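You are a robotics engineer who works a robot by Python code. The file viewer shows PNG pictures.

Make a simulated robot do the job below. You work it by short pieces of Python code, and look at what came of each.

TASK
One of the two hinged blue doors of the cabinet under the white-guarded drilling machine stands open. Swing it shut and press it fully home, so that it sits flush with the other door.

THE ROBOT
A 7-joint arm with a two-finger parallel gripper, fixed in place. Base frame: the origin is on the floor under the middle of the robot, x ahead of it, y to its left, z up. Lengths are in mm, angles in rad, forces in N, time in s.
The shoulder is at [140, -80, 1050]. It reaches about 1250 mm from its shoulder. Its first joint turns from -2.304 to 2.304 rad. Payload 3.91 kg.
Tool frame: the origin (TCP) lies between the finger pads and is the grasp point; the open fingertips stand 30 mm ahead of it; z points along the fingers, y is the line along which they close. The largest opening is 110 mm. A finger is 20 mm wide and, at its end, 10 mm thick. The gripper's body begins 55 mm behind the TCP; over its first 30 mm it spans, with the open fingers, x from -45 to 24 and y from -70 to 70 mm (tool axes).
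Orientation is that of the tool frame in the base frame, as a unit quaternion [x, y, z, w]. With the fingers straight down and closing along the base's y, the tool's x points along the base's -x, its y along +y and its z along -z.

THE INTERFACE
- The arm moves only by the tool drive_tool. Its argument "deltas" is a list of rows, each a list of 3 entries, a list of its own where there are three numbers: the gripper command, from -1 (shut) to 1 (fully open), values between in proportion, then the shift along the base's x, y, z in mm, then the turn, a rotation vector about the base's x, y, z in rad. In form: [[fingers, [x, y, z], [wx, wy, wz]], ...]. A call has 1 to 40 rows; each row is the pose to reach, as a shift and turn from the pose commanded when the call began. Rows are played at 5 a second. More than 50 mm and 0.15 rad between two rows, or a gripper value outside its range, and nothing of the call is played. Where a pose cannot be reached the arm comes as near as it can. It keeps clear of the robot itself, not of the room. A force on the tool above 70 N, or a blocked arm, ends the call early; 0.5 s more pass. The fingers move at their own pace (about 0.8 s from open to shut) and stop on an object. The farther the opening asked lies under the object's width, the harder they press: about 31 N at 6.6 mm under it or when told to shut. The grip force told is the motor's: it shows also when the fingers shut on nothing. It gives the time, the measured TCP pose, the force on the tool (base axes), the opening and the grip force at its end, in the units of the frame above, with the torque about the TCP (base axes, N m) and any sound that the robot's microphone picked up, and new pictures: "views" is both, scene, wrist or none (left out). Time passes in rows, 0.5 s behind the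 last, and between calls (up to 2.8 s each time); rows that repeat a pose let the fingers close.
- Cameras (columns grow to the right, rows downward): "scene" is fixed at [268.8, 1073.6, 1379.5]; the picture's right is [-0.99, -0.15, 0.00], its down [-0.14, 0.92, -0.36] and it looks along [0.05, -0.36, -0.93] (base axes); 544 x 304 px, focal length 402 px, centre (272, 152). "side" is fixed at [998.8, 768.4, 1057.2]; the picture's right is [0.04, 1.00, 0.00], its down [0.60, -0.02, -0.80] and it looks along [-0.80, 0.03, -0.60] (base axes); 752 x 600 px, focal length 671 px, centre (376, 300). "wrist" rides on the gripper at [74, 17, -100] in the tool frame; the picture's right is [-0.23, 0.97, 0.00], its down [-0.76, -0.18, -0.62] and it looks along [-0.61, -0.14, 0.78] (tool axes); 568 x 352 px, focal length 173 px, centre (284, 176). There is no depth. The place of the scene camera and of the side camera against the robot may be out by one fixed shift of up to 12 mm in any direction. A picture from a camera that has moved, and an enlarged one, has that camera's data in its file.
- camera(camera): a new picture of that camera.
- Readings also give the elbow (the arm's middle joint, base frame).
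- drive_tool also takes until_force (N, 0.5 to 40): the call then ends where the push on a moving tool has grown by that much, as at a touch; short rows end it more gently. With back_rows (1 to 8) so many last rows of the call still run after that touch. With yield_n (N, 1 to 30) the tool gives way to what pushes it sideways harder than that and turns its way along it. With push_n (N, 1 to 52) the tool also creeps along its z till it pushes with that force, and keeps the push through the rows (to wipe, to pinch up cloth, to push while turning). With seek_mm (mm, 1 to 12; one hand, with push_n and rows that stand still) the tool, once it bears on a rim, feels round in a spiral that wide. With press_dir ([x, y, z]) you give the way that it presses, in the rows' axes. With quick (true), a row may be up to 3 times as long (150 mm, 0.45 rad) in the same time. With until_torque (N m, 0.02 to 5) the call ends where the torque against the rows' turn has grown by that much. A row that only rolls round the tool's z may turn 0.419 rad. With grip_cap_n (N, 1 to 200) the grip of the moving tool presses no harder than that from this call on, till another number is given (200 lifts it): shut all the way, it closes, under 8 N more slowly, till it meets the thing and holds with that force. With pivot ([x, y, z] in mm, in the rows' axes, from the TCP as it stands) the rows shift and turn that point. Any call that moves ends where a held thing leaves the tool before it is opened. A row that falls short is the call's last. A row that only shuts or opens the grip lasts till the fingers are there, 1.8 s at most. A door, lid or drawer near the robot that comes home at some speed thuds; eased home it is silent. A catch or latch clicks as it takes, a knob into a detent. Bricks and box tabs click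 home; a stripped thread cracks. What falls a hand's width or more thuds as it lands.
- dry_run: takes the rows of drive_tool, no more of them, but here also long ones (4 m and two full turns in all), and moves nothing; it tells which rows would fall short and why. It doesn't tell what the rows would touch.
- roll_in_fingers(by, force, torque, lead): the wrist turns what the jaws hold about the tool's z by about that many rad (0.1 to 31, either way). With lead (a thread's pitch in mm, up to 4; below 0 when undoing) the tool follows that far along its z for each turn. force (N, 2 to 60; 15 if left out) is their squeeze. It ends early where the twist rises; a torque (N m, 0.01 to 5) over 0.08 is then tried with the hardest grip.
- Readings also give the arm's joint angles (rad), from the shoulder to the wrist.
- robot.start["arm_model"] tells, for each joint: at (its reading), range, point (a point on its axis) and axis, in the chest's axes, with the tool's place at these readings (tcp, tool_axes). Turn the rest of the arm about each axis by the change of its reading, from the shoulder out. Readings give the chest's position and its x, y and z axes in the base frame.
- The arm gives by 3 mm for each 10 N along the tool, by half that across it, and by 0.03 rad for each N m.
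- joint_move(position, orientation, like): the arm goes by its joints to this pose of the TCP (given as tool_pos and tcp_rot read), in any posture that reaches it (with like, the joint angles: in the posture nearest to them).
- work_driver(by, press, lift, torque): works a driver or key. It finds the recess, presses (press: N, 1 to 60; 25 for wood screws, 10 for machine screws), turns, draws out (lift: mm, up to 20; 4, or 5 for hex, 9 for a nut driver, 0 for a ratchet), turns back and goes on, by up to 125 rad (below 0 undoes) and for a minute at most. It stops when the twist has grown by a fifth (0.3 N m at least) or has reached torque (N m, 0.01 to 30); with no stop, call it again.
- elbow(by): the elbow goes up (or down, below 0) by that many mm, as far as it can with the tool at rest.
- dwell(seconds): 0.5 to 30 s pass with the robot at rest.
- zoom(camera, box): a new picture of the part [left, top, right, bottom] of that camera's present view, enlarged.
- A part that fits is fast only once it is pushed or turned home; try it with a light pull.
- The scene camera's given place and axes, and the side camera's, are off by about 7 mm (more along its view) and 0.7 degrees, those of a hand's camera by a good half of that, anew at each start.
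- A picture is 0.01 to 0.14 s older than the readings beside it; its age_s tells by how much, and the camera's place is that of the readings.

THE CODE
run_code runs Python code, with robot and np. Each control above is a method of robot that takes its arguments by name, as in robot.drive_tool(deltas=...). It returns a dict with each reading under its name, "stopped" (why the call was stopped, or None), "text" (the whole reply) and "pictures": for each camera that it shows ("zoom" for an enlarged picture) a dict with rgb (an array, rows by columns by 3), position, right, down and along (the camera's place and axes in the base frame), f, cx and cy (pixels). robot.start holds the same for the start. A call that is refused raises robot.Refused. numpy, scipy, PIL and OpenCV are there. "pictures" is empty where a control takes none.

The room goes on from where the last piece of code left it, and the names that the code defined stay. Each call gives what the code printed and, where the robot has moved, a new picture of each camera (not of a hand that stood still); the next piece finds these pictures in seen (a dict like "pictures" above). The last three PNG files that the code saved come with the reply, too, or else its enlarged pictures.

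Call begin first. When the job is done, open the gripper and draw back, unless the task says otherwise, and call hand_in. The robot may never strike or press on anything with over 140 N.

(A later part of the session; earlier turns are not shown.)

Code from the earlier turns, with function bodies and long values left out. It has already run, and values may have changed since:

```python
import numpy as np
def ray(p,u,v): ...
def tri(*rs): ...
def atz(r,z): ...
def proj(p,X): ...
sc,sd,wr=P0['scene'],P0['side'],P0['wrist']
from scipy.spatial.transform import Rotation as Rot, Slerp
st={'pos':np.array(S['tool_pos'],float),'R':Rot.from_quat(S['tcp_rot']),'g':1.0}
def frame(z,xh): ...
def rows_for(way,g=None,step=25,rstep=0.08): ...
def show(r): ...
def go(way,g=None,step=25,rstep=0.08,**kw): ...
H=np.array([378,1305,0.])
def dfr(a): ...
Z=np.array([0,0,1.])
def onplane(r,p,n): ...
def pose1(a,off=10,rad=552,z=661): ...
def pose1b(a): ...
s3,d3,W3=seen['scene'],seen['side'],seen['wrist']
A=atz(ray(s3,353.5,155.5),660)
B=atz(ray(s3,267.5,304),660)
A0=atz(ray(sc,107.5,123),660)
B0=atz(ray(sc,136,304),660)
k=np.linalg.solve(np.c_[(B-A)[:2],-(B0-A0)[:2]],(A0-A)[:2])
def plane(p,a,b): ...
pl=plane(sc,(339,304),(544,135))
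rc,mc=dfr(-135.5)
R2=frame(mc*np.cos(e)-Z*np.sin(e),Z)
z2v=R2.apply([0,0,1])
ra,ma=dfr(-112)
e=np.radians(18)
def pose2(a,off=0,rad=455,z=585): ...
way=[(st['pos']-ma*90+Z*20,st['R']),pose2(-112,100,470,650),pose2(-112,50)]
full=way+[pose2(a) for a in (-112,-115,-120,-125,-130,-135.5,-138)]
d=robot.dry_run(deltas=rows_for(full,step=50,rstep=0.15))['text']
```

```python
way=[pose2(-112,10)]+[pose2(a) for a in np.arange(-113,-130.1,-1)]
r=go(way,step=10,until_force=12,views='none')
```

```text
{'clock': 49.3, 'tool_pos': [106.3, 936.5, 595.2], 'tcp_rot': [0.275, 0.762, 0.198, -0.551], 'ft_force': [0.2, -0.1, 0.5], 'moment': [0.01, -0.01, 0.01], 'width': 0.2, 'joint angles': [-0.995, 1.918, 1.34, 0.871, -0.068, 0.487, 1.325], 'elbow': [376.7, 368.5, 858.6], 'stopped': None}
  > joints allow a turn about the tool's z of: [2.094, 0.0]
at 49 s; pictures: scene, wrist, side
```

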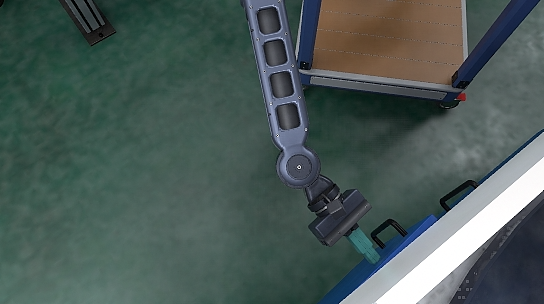

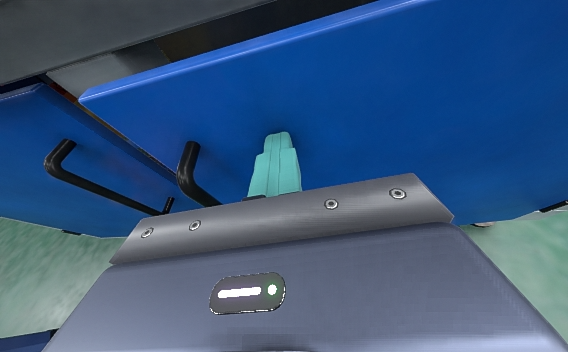

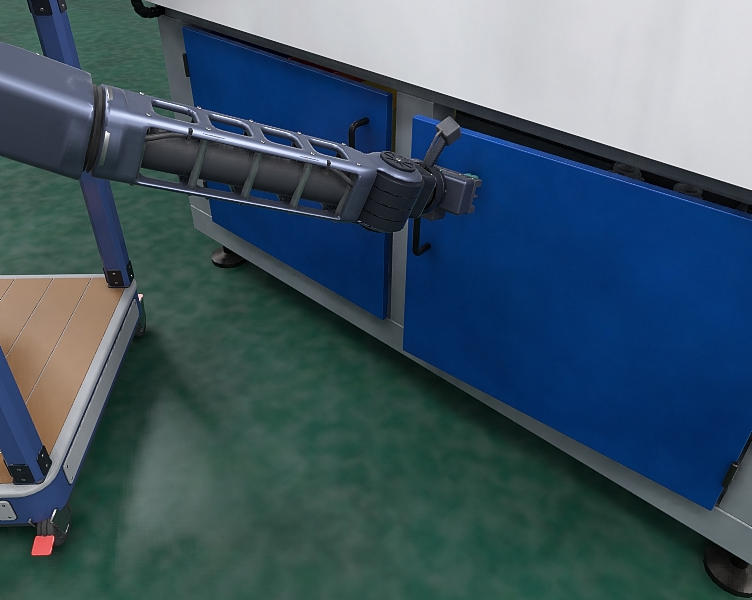

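```python
way=[pose2(a) for a in np.arange(-130.25,-138.01,-0.25)]
r=go(way,step=10,until_force=8,views='none')
def depth(r): 
    tip=np.array(r['tool_pos'])+Rot.from_quat(r['tcp_rot']).apply([0,0,30]); return (tip-H)@mc, -np.array(r['ft_force'])@mc
print(depth(r))
```

```text
{'clock': 53.8, 'tool_pos': [80.9, 960.1, 593.1], 'tcp_rot': [0.306, 0.75, 0.221, -0.544], 'ft_force': [0.7, 0.9, -0.1], 'moment': [0.0, -0.01, 0.02], 'width': 0.2, 'joint angles': [-1.061, 1.899, 1.295, 0.836, 0.113, 0.396, 1.237], 'elbow': [350.8, 382.1, 863.4], 'stopped': "stopped in row 20: the force on the tool changed by as much as was asked; the commanded pose now lies on the row's line, as far along as the tool got"}
  > joints allow a turn about the tool's z of: [2.269, 0.0]
  > heard: click
  > stopped in row 20: the force on the tool changed by as much as was asked; the commanded pose now lies on the row's line, as far along as the tool got
(np.float64(-9.254578404110346), np.float64(-0.15128891922886767))
at 54 s; pictures: scene, wrist, side
```

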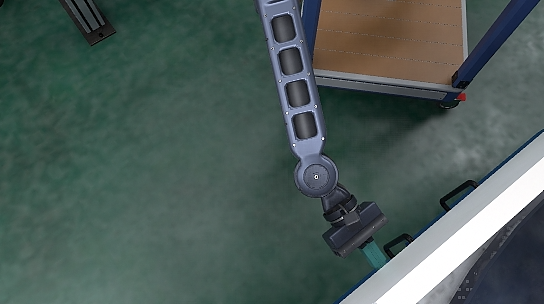

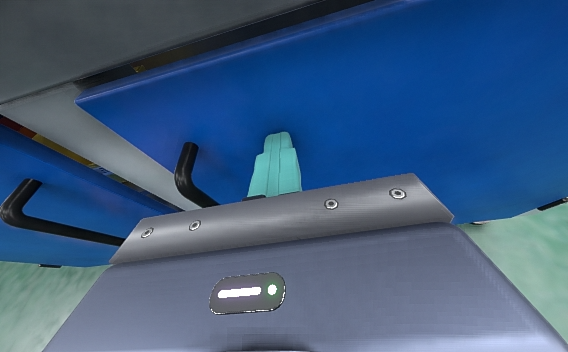

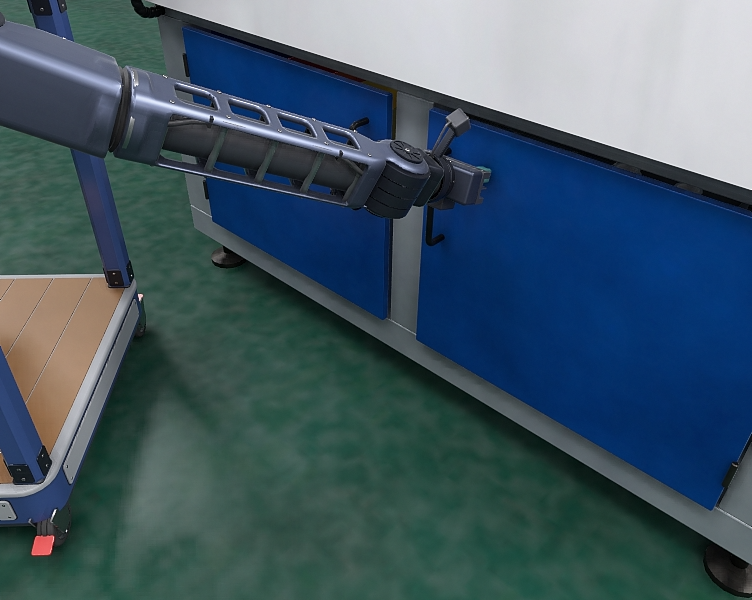

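```python
r=go([(st['pos']+mc*20,st['R'])],step=1.0,until_force=15,views='none')
print(depth(r))
r=robot.dwell(seconds=0.5);show(r);print(depth(r))
```

```text
{'clock': 55.7, 'tool_pos': [80.8, 960.0, 593.0], 'tcp_rot': [0.306, 0.75, 0.222, -0.543], 'ft_force': [0.7, 0.0, 0.5], 'moment': [-0.01, -0.02, -0.02], 'width': 0.2, 'joint angles': [-1.061, 1.899, 1.293, 0.836, 0.117, 0.396, 1.236], 'elbow': [350.7, 383.0, 865.0], 'stopped': "stopped in row 7: the force on the tool changed by as much as was asked; the commanded pose now lies on the row's line, as far along as the tool got"}
  > joints allow a turn about the tool's z of: [2.269, 0.0]
  > stopped in row 7: the force on the tool changed by as much as was asked; the commanded pose now lies on the row's line, as far along as the tool got
(np.float64(-9.262861794111158), np.float64(0.49063648500989565))
{'clock': 56.2, 'tool_pos': [80.7, 959.9, 593.5], 'tcp_rot': [0.306, 0.75, 0.221, -0.544], 'ft_force': [1.0, -1.3, -0.8], 'moment': [-0.08, -0.03, 0.04], 'width': 0.2, 'joint angles': [-1.059, 1.897, 1.293, 0.838, 0.117, 0.394, 1.236], 'elbow': [353.5, 384.4, 867.5], 'stopped': None}
  > mean force: [0.09, -0.65, 0.05]
(np.float64(-9.257046641081248), np.float64(1.6281348482002869))
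at 56 s; pictures: scene, wrist, side
```

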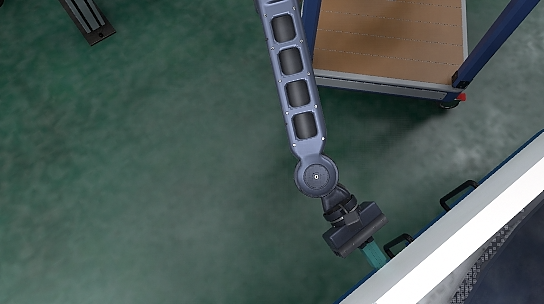

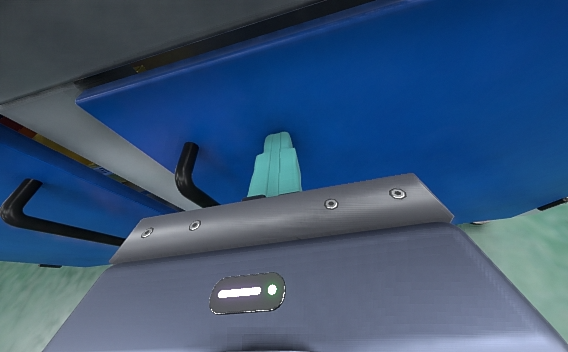

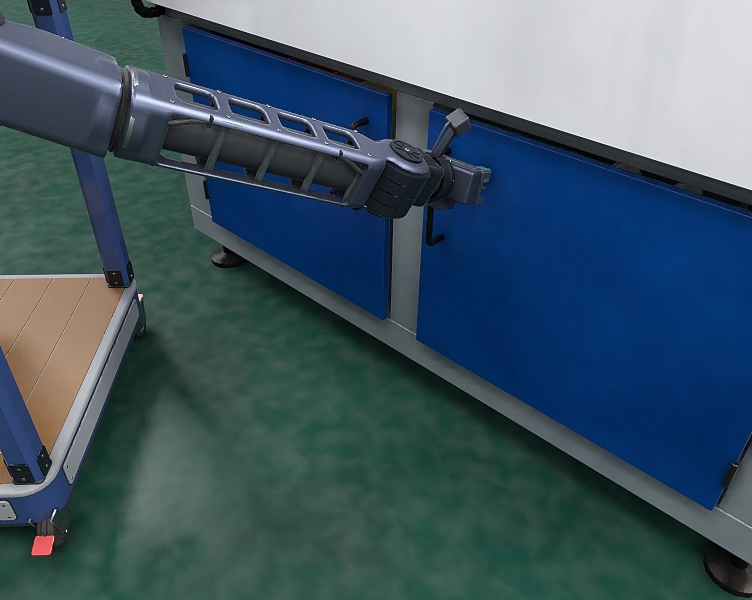

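```python
p_touch=st['pos'].copy();R_touch=st['R']
r=go([(st['pos']-mc*130,st['R'])],step=15,views='none')
za=robot.zoom(camera='scene',box=[330,170,500,304])['pictures']['zoom']
zb=robot.zoom(camera='side',box=[330,270,480,390])['pictures']['zoom']
zc=robot.zoom(camera='side',box=[330,60,480,180])['pictures']['zoom']
```

```text
{'clock': 58.5, 'tool_pos': [171.9, 868.1, 593.7], 'tcp_rot': [0.308, 0.749, 0.223, -0.543], 'ft_force': [-0.2, 0.2, -0.3], 'moment': [-0.02, 0.01, -0.01], 'width': 0.2, 'joint angles': [-0.777, 1.881, 1.23, 1.169, 0.106, 0.321, 1.171], 'elbow': [475.2, 310.5, 876.1], 'stopped': None}
  > joints allow a turn about the tool's z of: [2.443, -4.712]
at 59 s; pictures: scene, wrist, side, 031_zoom.png, 032_zoom.png, 033_zoom.png
```

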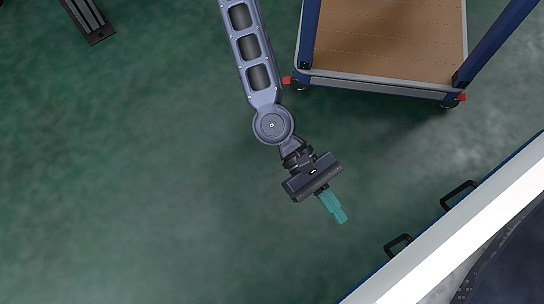

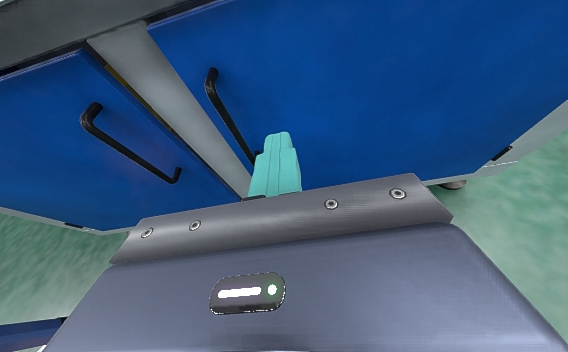

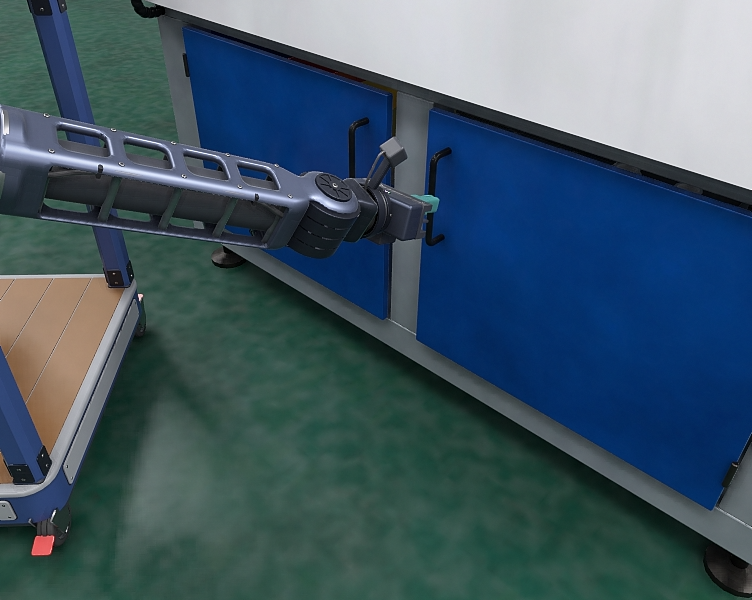

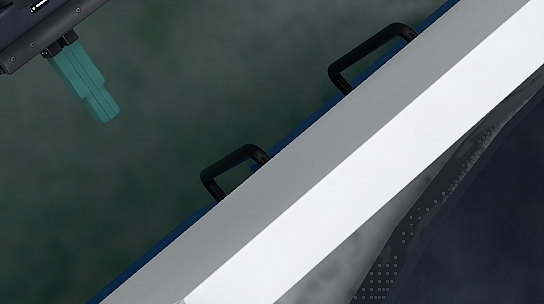

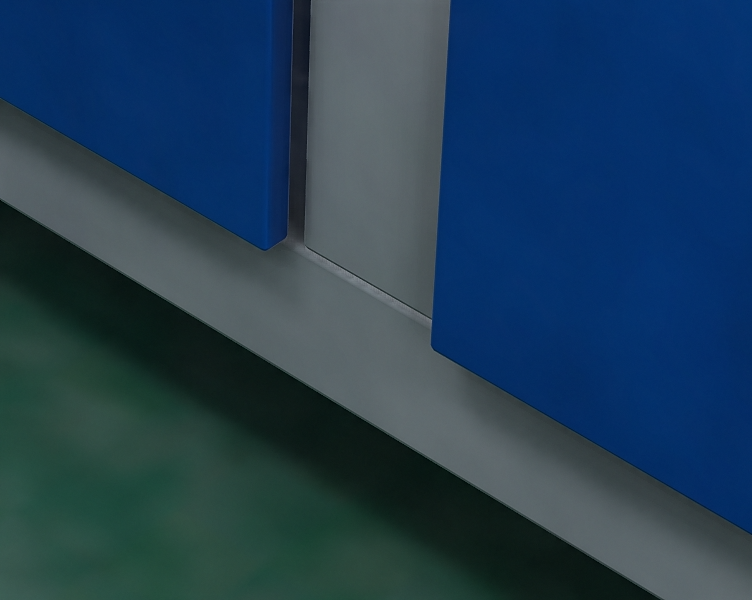

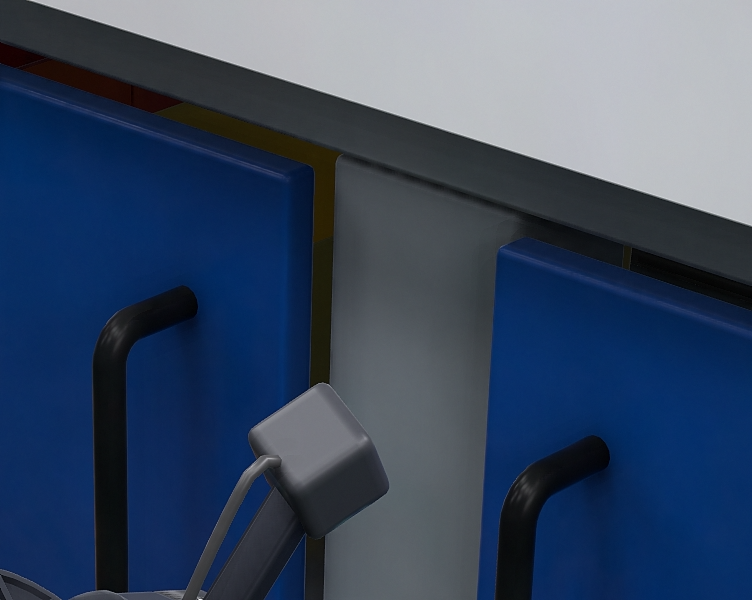

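```python
from scipy.ndimage import gaussian_filter
def bottom_edge(z,cols):
    a=z['rgb'].astype(float); b=gaussian_filter(a[...,2]-a[...,0],1.0)
    out=[]
    for c in cols:
        col=b[:,c]; idx=np.where(col>25)[0]
        if len(idx)<20: continue
        i=idx.max()
        if i>len(col)-12 or i<12: continue
        hi=col[i-10:i-5].mean(); lo=col[i+5:i+10].mean()
        f=np.clip((col[i-5:i+6]-lo)/(hi-lo),0,1).sum()
        out.append(atz(ray(z,c+0.5,i-5+f),182))
    return np.array(out)
zl=robot.zoom(camera='side',box=[300,240,480,384])['pictures']['zoom']
zr=robot.zoom(camera='side',box=[540,380,720,524])['pictures']['zoom']
L=bottom_edge(zl,range(5,335,3));Rr=bottom_edge(zl,range(500,745,3));R2_=bottom_edge(zr,range(10,700,5))
for n,E in (('left',L),('right free end',Rr),('right hinge end',R2_)):
    s=(E-H)@rc;dd=(E-H)@mc;k=np.polyfit(s,dd,1)
    print(n,len(E),'s',s.min().round(),s.max().round(),'depth ends',np.polyval(k,[s.min(),s.max()]),'rms',np.std(dd-np.polyval(k,s)).round(2))
print('left hinge corner (start picture)',[(atz(ray(sd,212.5,220.5),182)-H)@v for v in (rc,mc)])
```

```text
left 58 s 577.0 733.0 depth ends [-223.9761  -43.59  ] rms 65.54
right free end 82 s 438.0 583.0 depth ends [-2.6784 -2.838 ] rms 0.03
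right hinge end 113 s 3.0 199.0 depth ends [  7.2006 -50.9179] rms 49.41
left hinge corner (start picture) [np.float64(1293.925603101551), np.float64(-1.1398442916606164)]
at 59 s; pictures: 035_zoom.png, 036_zoom.png
```

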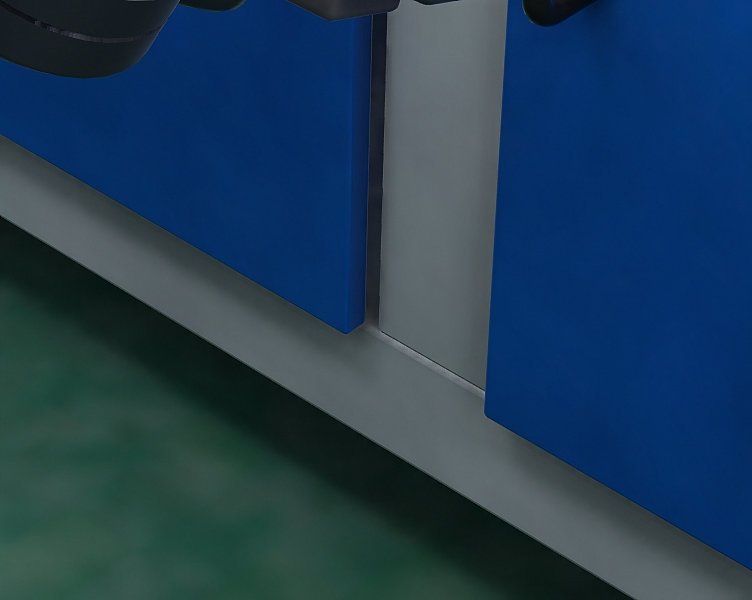

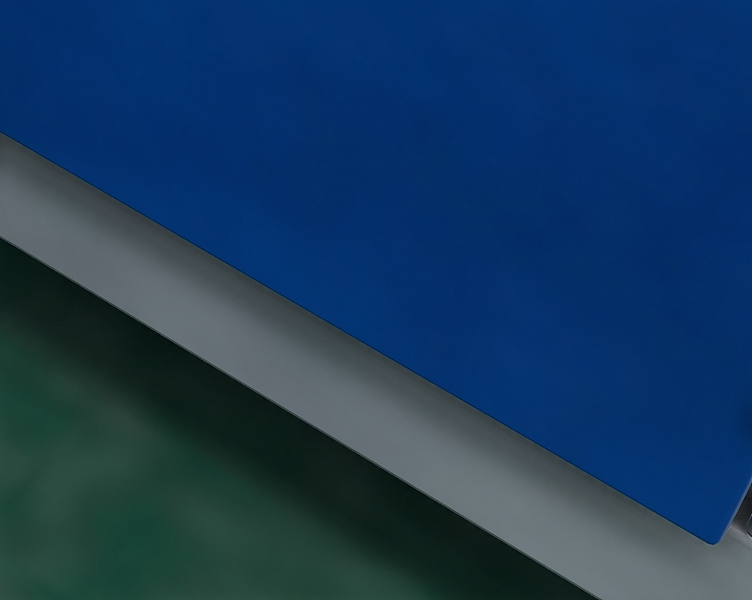

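```python
def bottom_edge(z,cols):
    a=z['rgb'].astype(float); b=gaussian_filter(a[...,2]-a[...,1],1.0)
    out=[]
    for c in cols:
        col=b[:,c]; idx=np.where(col>28)[0]
        if len(idx)<20: continue
        i=idx.max()
        if i>len(col)-12 or i<12: continue
        hi=col[i-10:i-5].mean(); lo=col[i+5:i+10].mean()
        f=np.clip((col[i-5:i+6]-lo)/(hi-lo),0,1).sum()
        out.append(atz(ray(z,c+0.5,i-5+f),182))
    return np.array(out)
L=bottom_edge(zl,range(5,335,3));Rr=bottom_edge(zl,range(500,745,3));R2_=bottom_edge(zr,range(10,700,5))
for n,E in (('left',L),('right free end',Rr),('right hinge end',R2_),('left start pic',bottom_edge(sd,range(216,350,2)))):
    s=(E-H)@rc;dd=(E-H)@mc;k=np.polyfit(s,dd,1)
    print(n,len(E),'s',s.min().round(),s.max().round(),'depth ends',np.polyval(k,[s.min(),s.max()]),'rms',np.std(dd-np.polyval(k,s)).round(2))
```

```text
left 110 s 695.0 944.0 depth ends [-2.8632 -3.1737] rms 0.05
right free end 82 s 438.0 583.0 depth ends [-2.6314 -2.7754] rms 0.04
right hinge end 138 s 3.0 297.0 depth ends [-2.1194 -2.4904] rms 0.03
left start pic 67 s 788.0 1274.0 depth ends [-3.0962 -2.8846] rms 0.3
at 59 s; pictures: none, as the robot has not moved
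```

```python
r=go([(st['pos']-mc*70+Z*70,st['R'])],step=20,views='none')
r=go([(st['pos'],st['R'])],g=1.0,views='none')
r=robot.dwell(seconds=3);show(r)
zl=robot.zoom(camera='side',box=[300,240,480,384])['pictures']['zoom']
for n,E in (('left',bottom_edge(zl,range(5,335,3))),('right free end',bottom_edge(zl,range(500,745,3)))):
    s=(E-H)@rc;dd=(E-H)@mc;k=np.polyfit(s,dd,1)
    print(n,len(E),'depth ends',np.polyval(k,[s.min(),s.max()]),'rms',np.std(dd-np.polyval(k,s)).round(2))
```

```text
{'clock': 60.1, 'tool_pos': [220.9, 815.2, 664.3], 'tcp_rot': [0.307, 0.749, 0.223, -0.544], 'ft_force': [0.1, -0.1, 0.0], 'moment': [0.01, -0.01, 0.01], 'width': 0.2, 'joint angles': [-0.62, 1.765, 1.189, 1.4, 0.134, 0.276, 1.199], 'elbow': [546.2, 264.3, 926.8], 'stopped': None}
  > joints allow a turn about the tool's z of: [2.443, -5.061]
{'clock': 61.3, 'tool_pos': [221.2, 815.6, 664.6], 'tcp_rot': [0.307, 0.749, 0.223, -0.544], 'ft_force': [-0.4, 0.1, 0.7], 'moment': [-0.02, 0.01, -0.04], 'width': 110.2, 'joint angles': [-0.62, 1.763, 1.189, 1.398, 0.136, 0.278, 1.199], 'elbow': [546.2, 264.3, 926.8], 'stopped': None}
  > mean force: [0.04, 0.08, 0.06]
  > joints allow a turn about the tool's z of: [2.443, -5.061]
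{'clock': 64.3, 'tool_pos': [221.1, 815.5, 664.6], 'tcp_rot': [0.307, 0.749, 0.223, -0.543], 'ft_force': [0.9, 0.4, 0.1], 'moment': [0.01, 0.03, -0.03], 'width': 110.2, 'joint angles': [-0.62, 1.763, 1.189, 1.398, 0.136, 0.278, 1.199], 'elbow': [546.2, 264.3, 926.8], 'stopped': None}
  > mean force: [-0.04, 0.03, -0.02]
left 110 depth ends [-2.8798 -3.1426] rms 0.05
right free end 82 depth ends [-2.6476 -2.7628] rms 0.03
at 64 s; pictures: scene, wrist, side, 040_zoom.png
```

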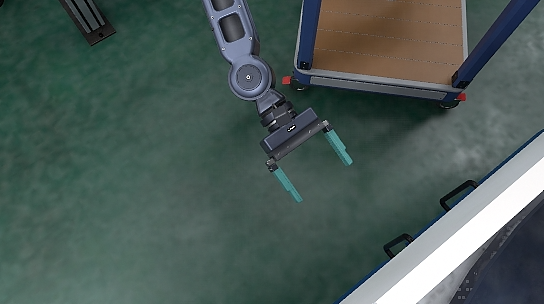

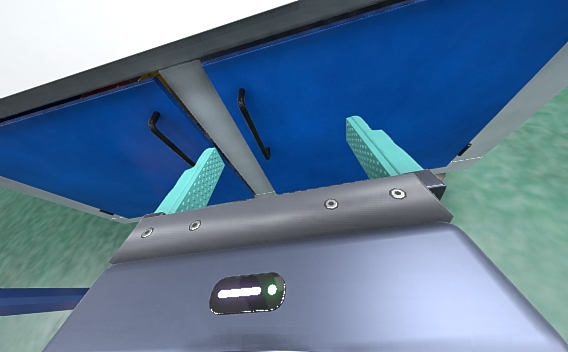

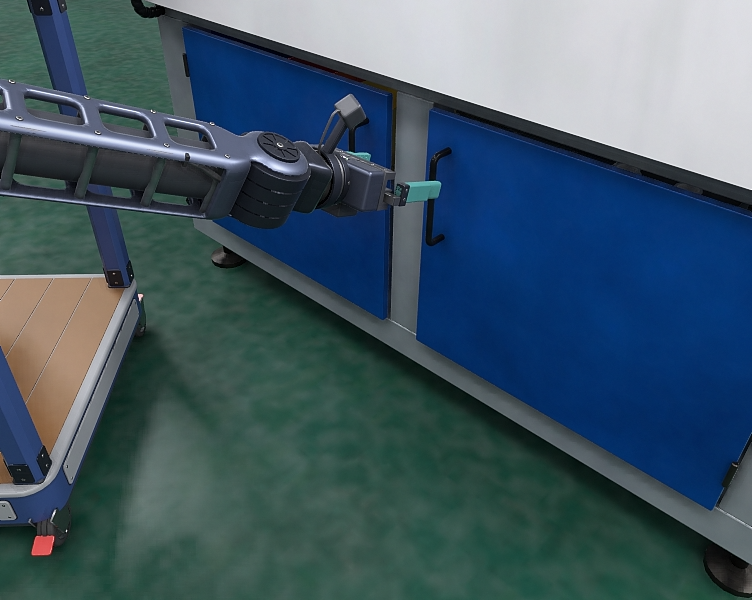

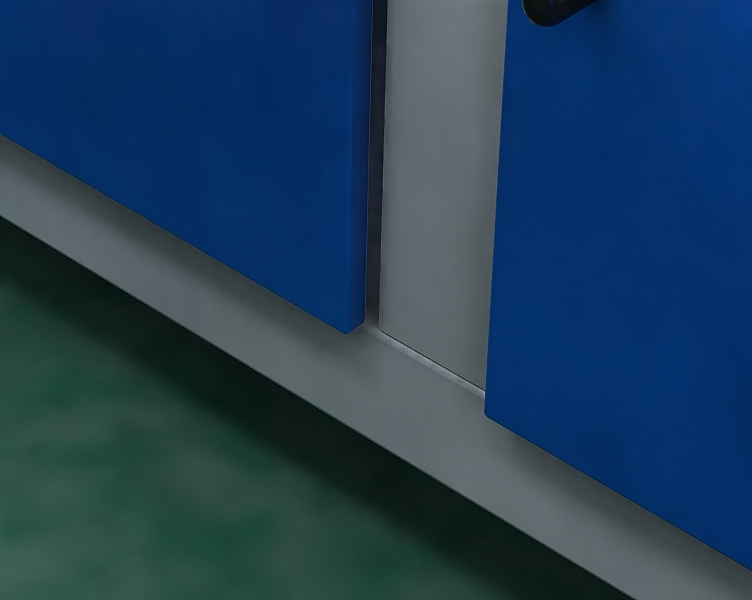

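Request:
hand_in()

```text
Handed in.
```

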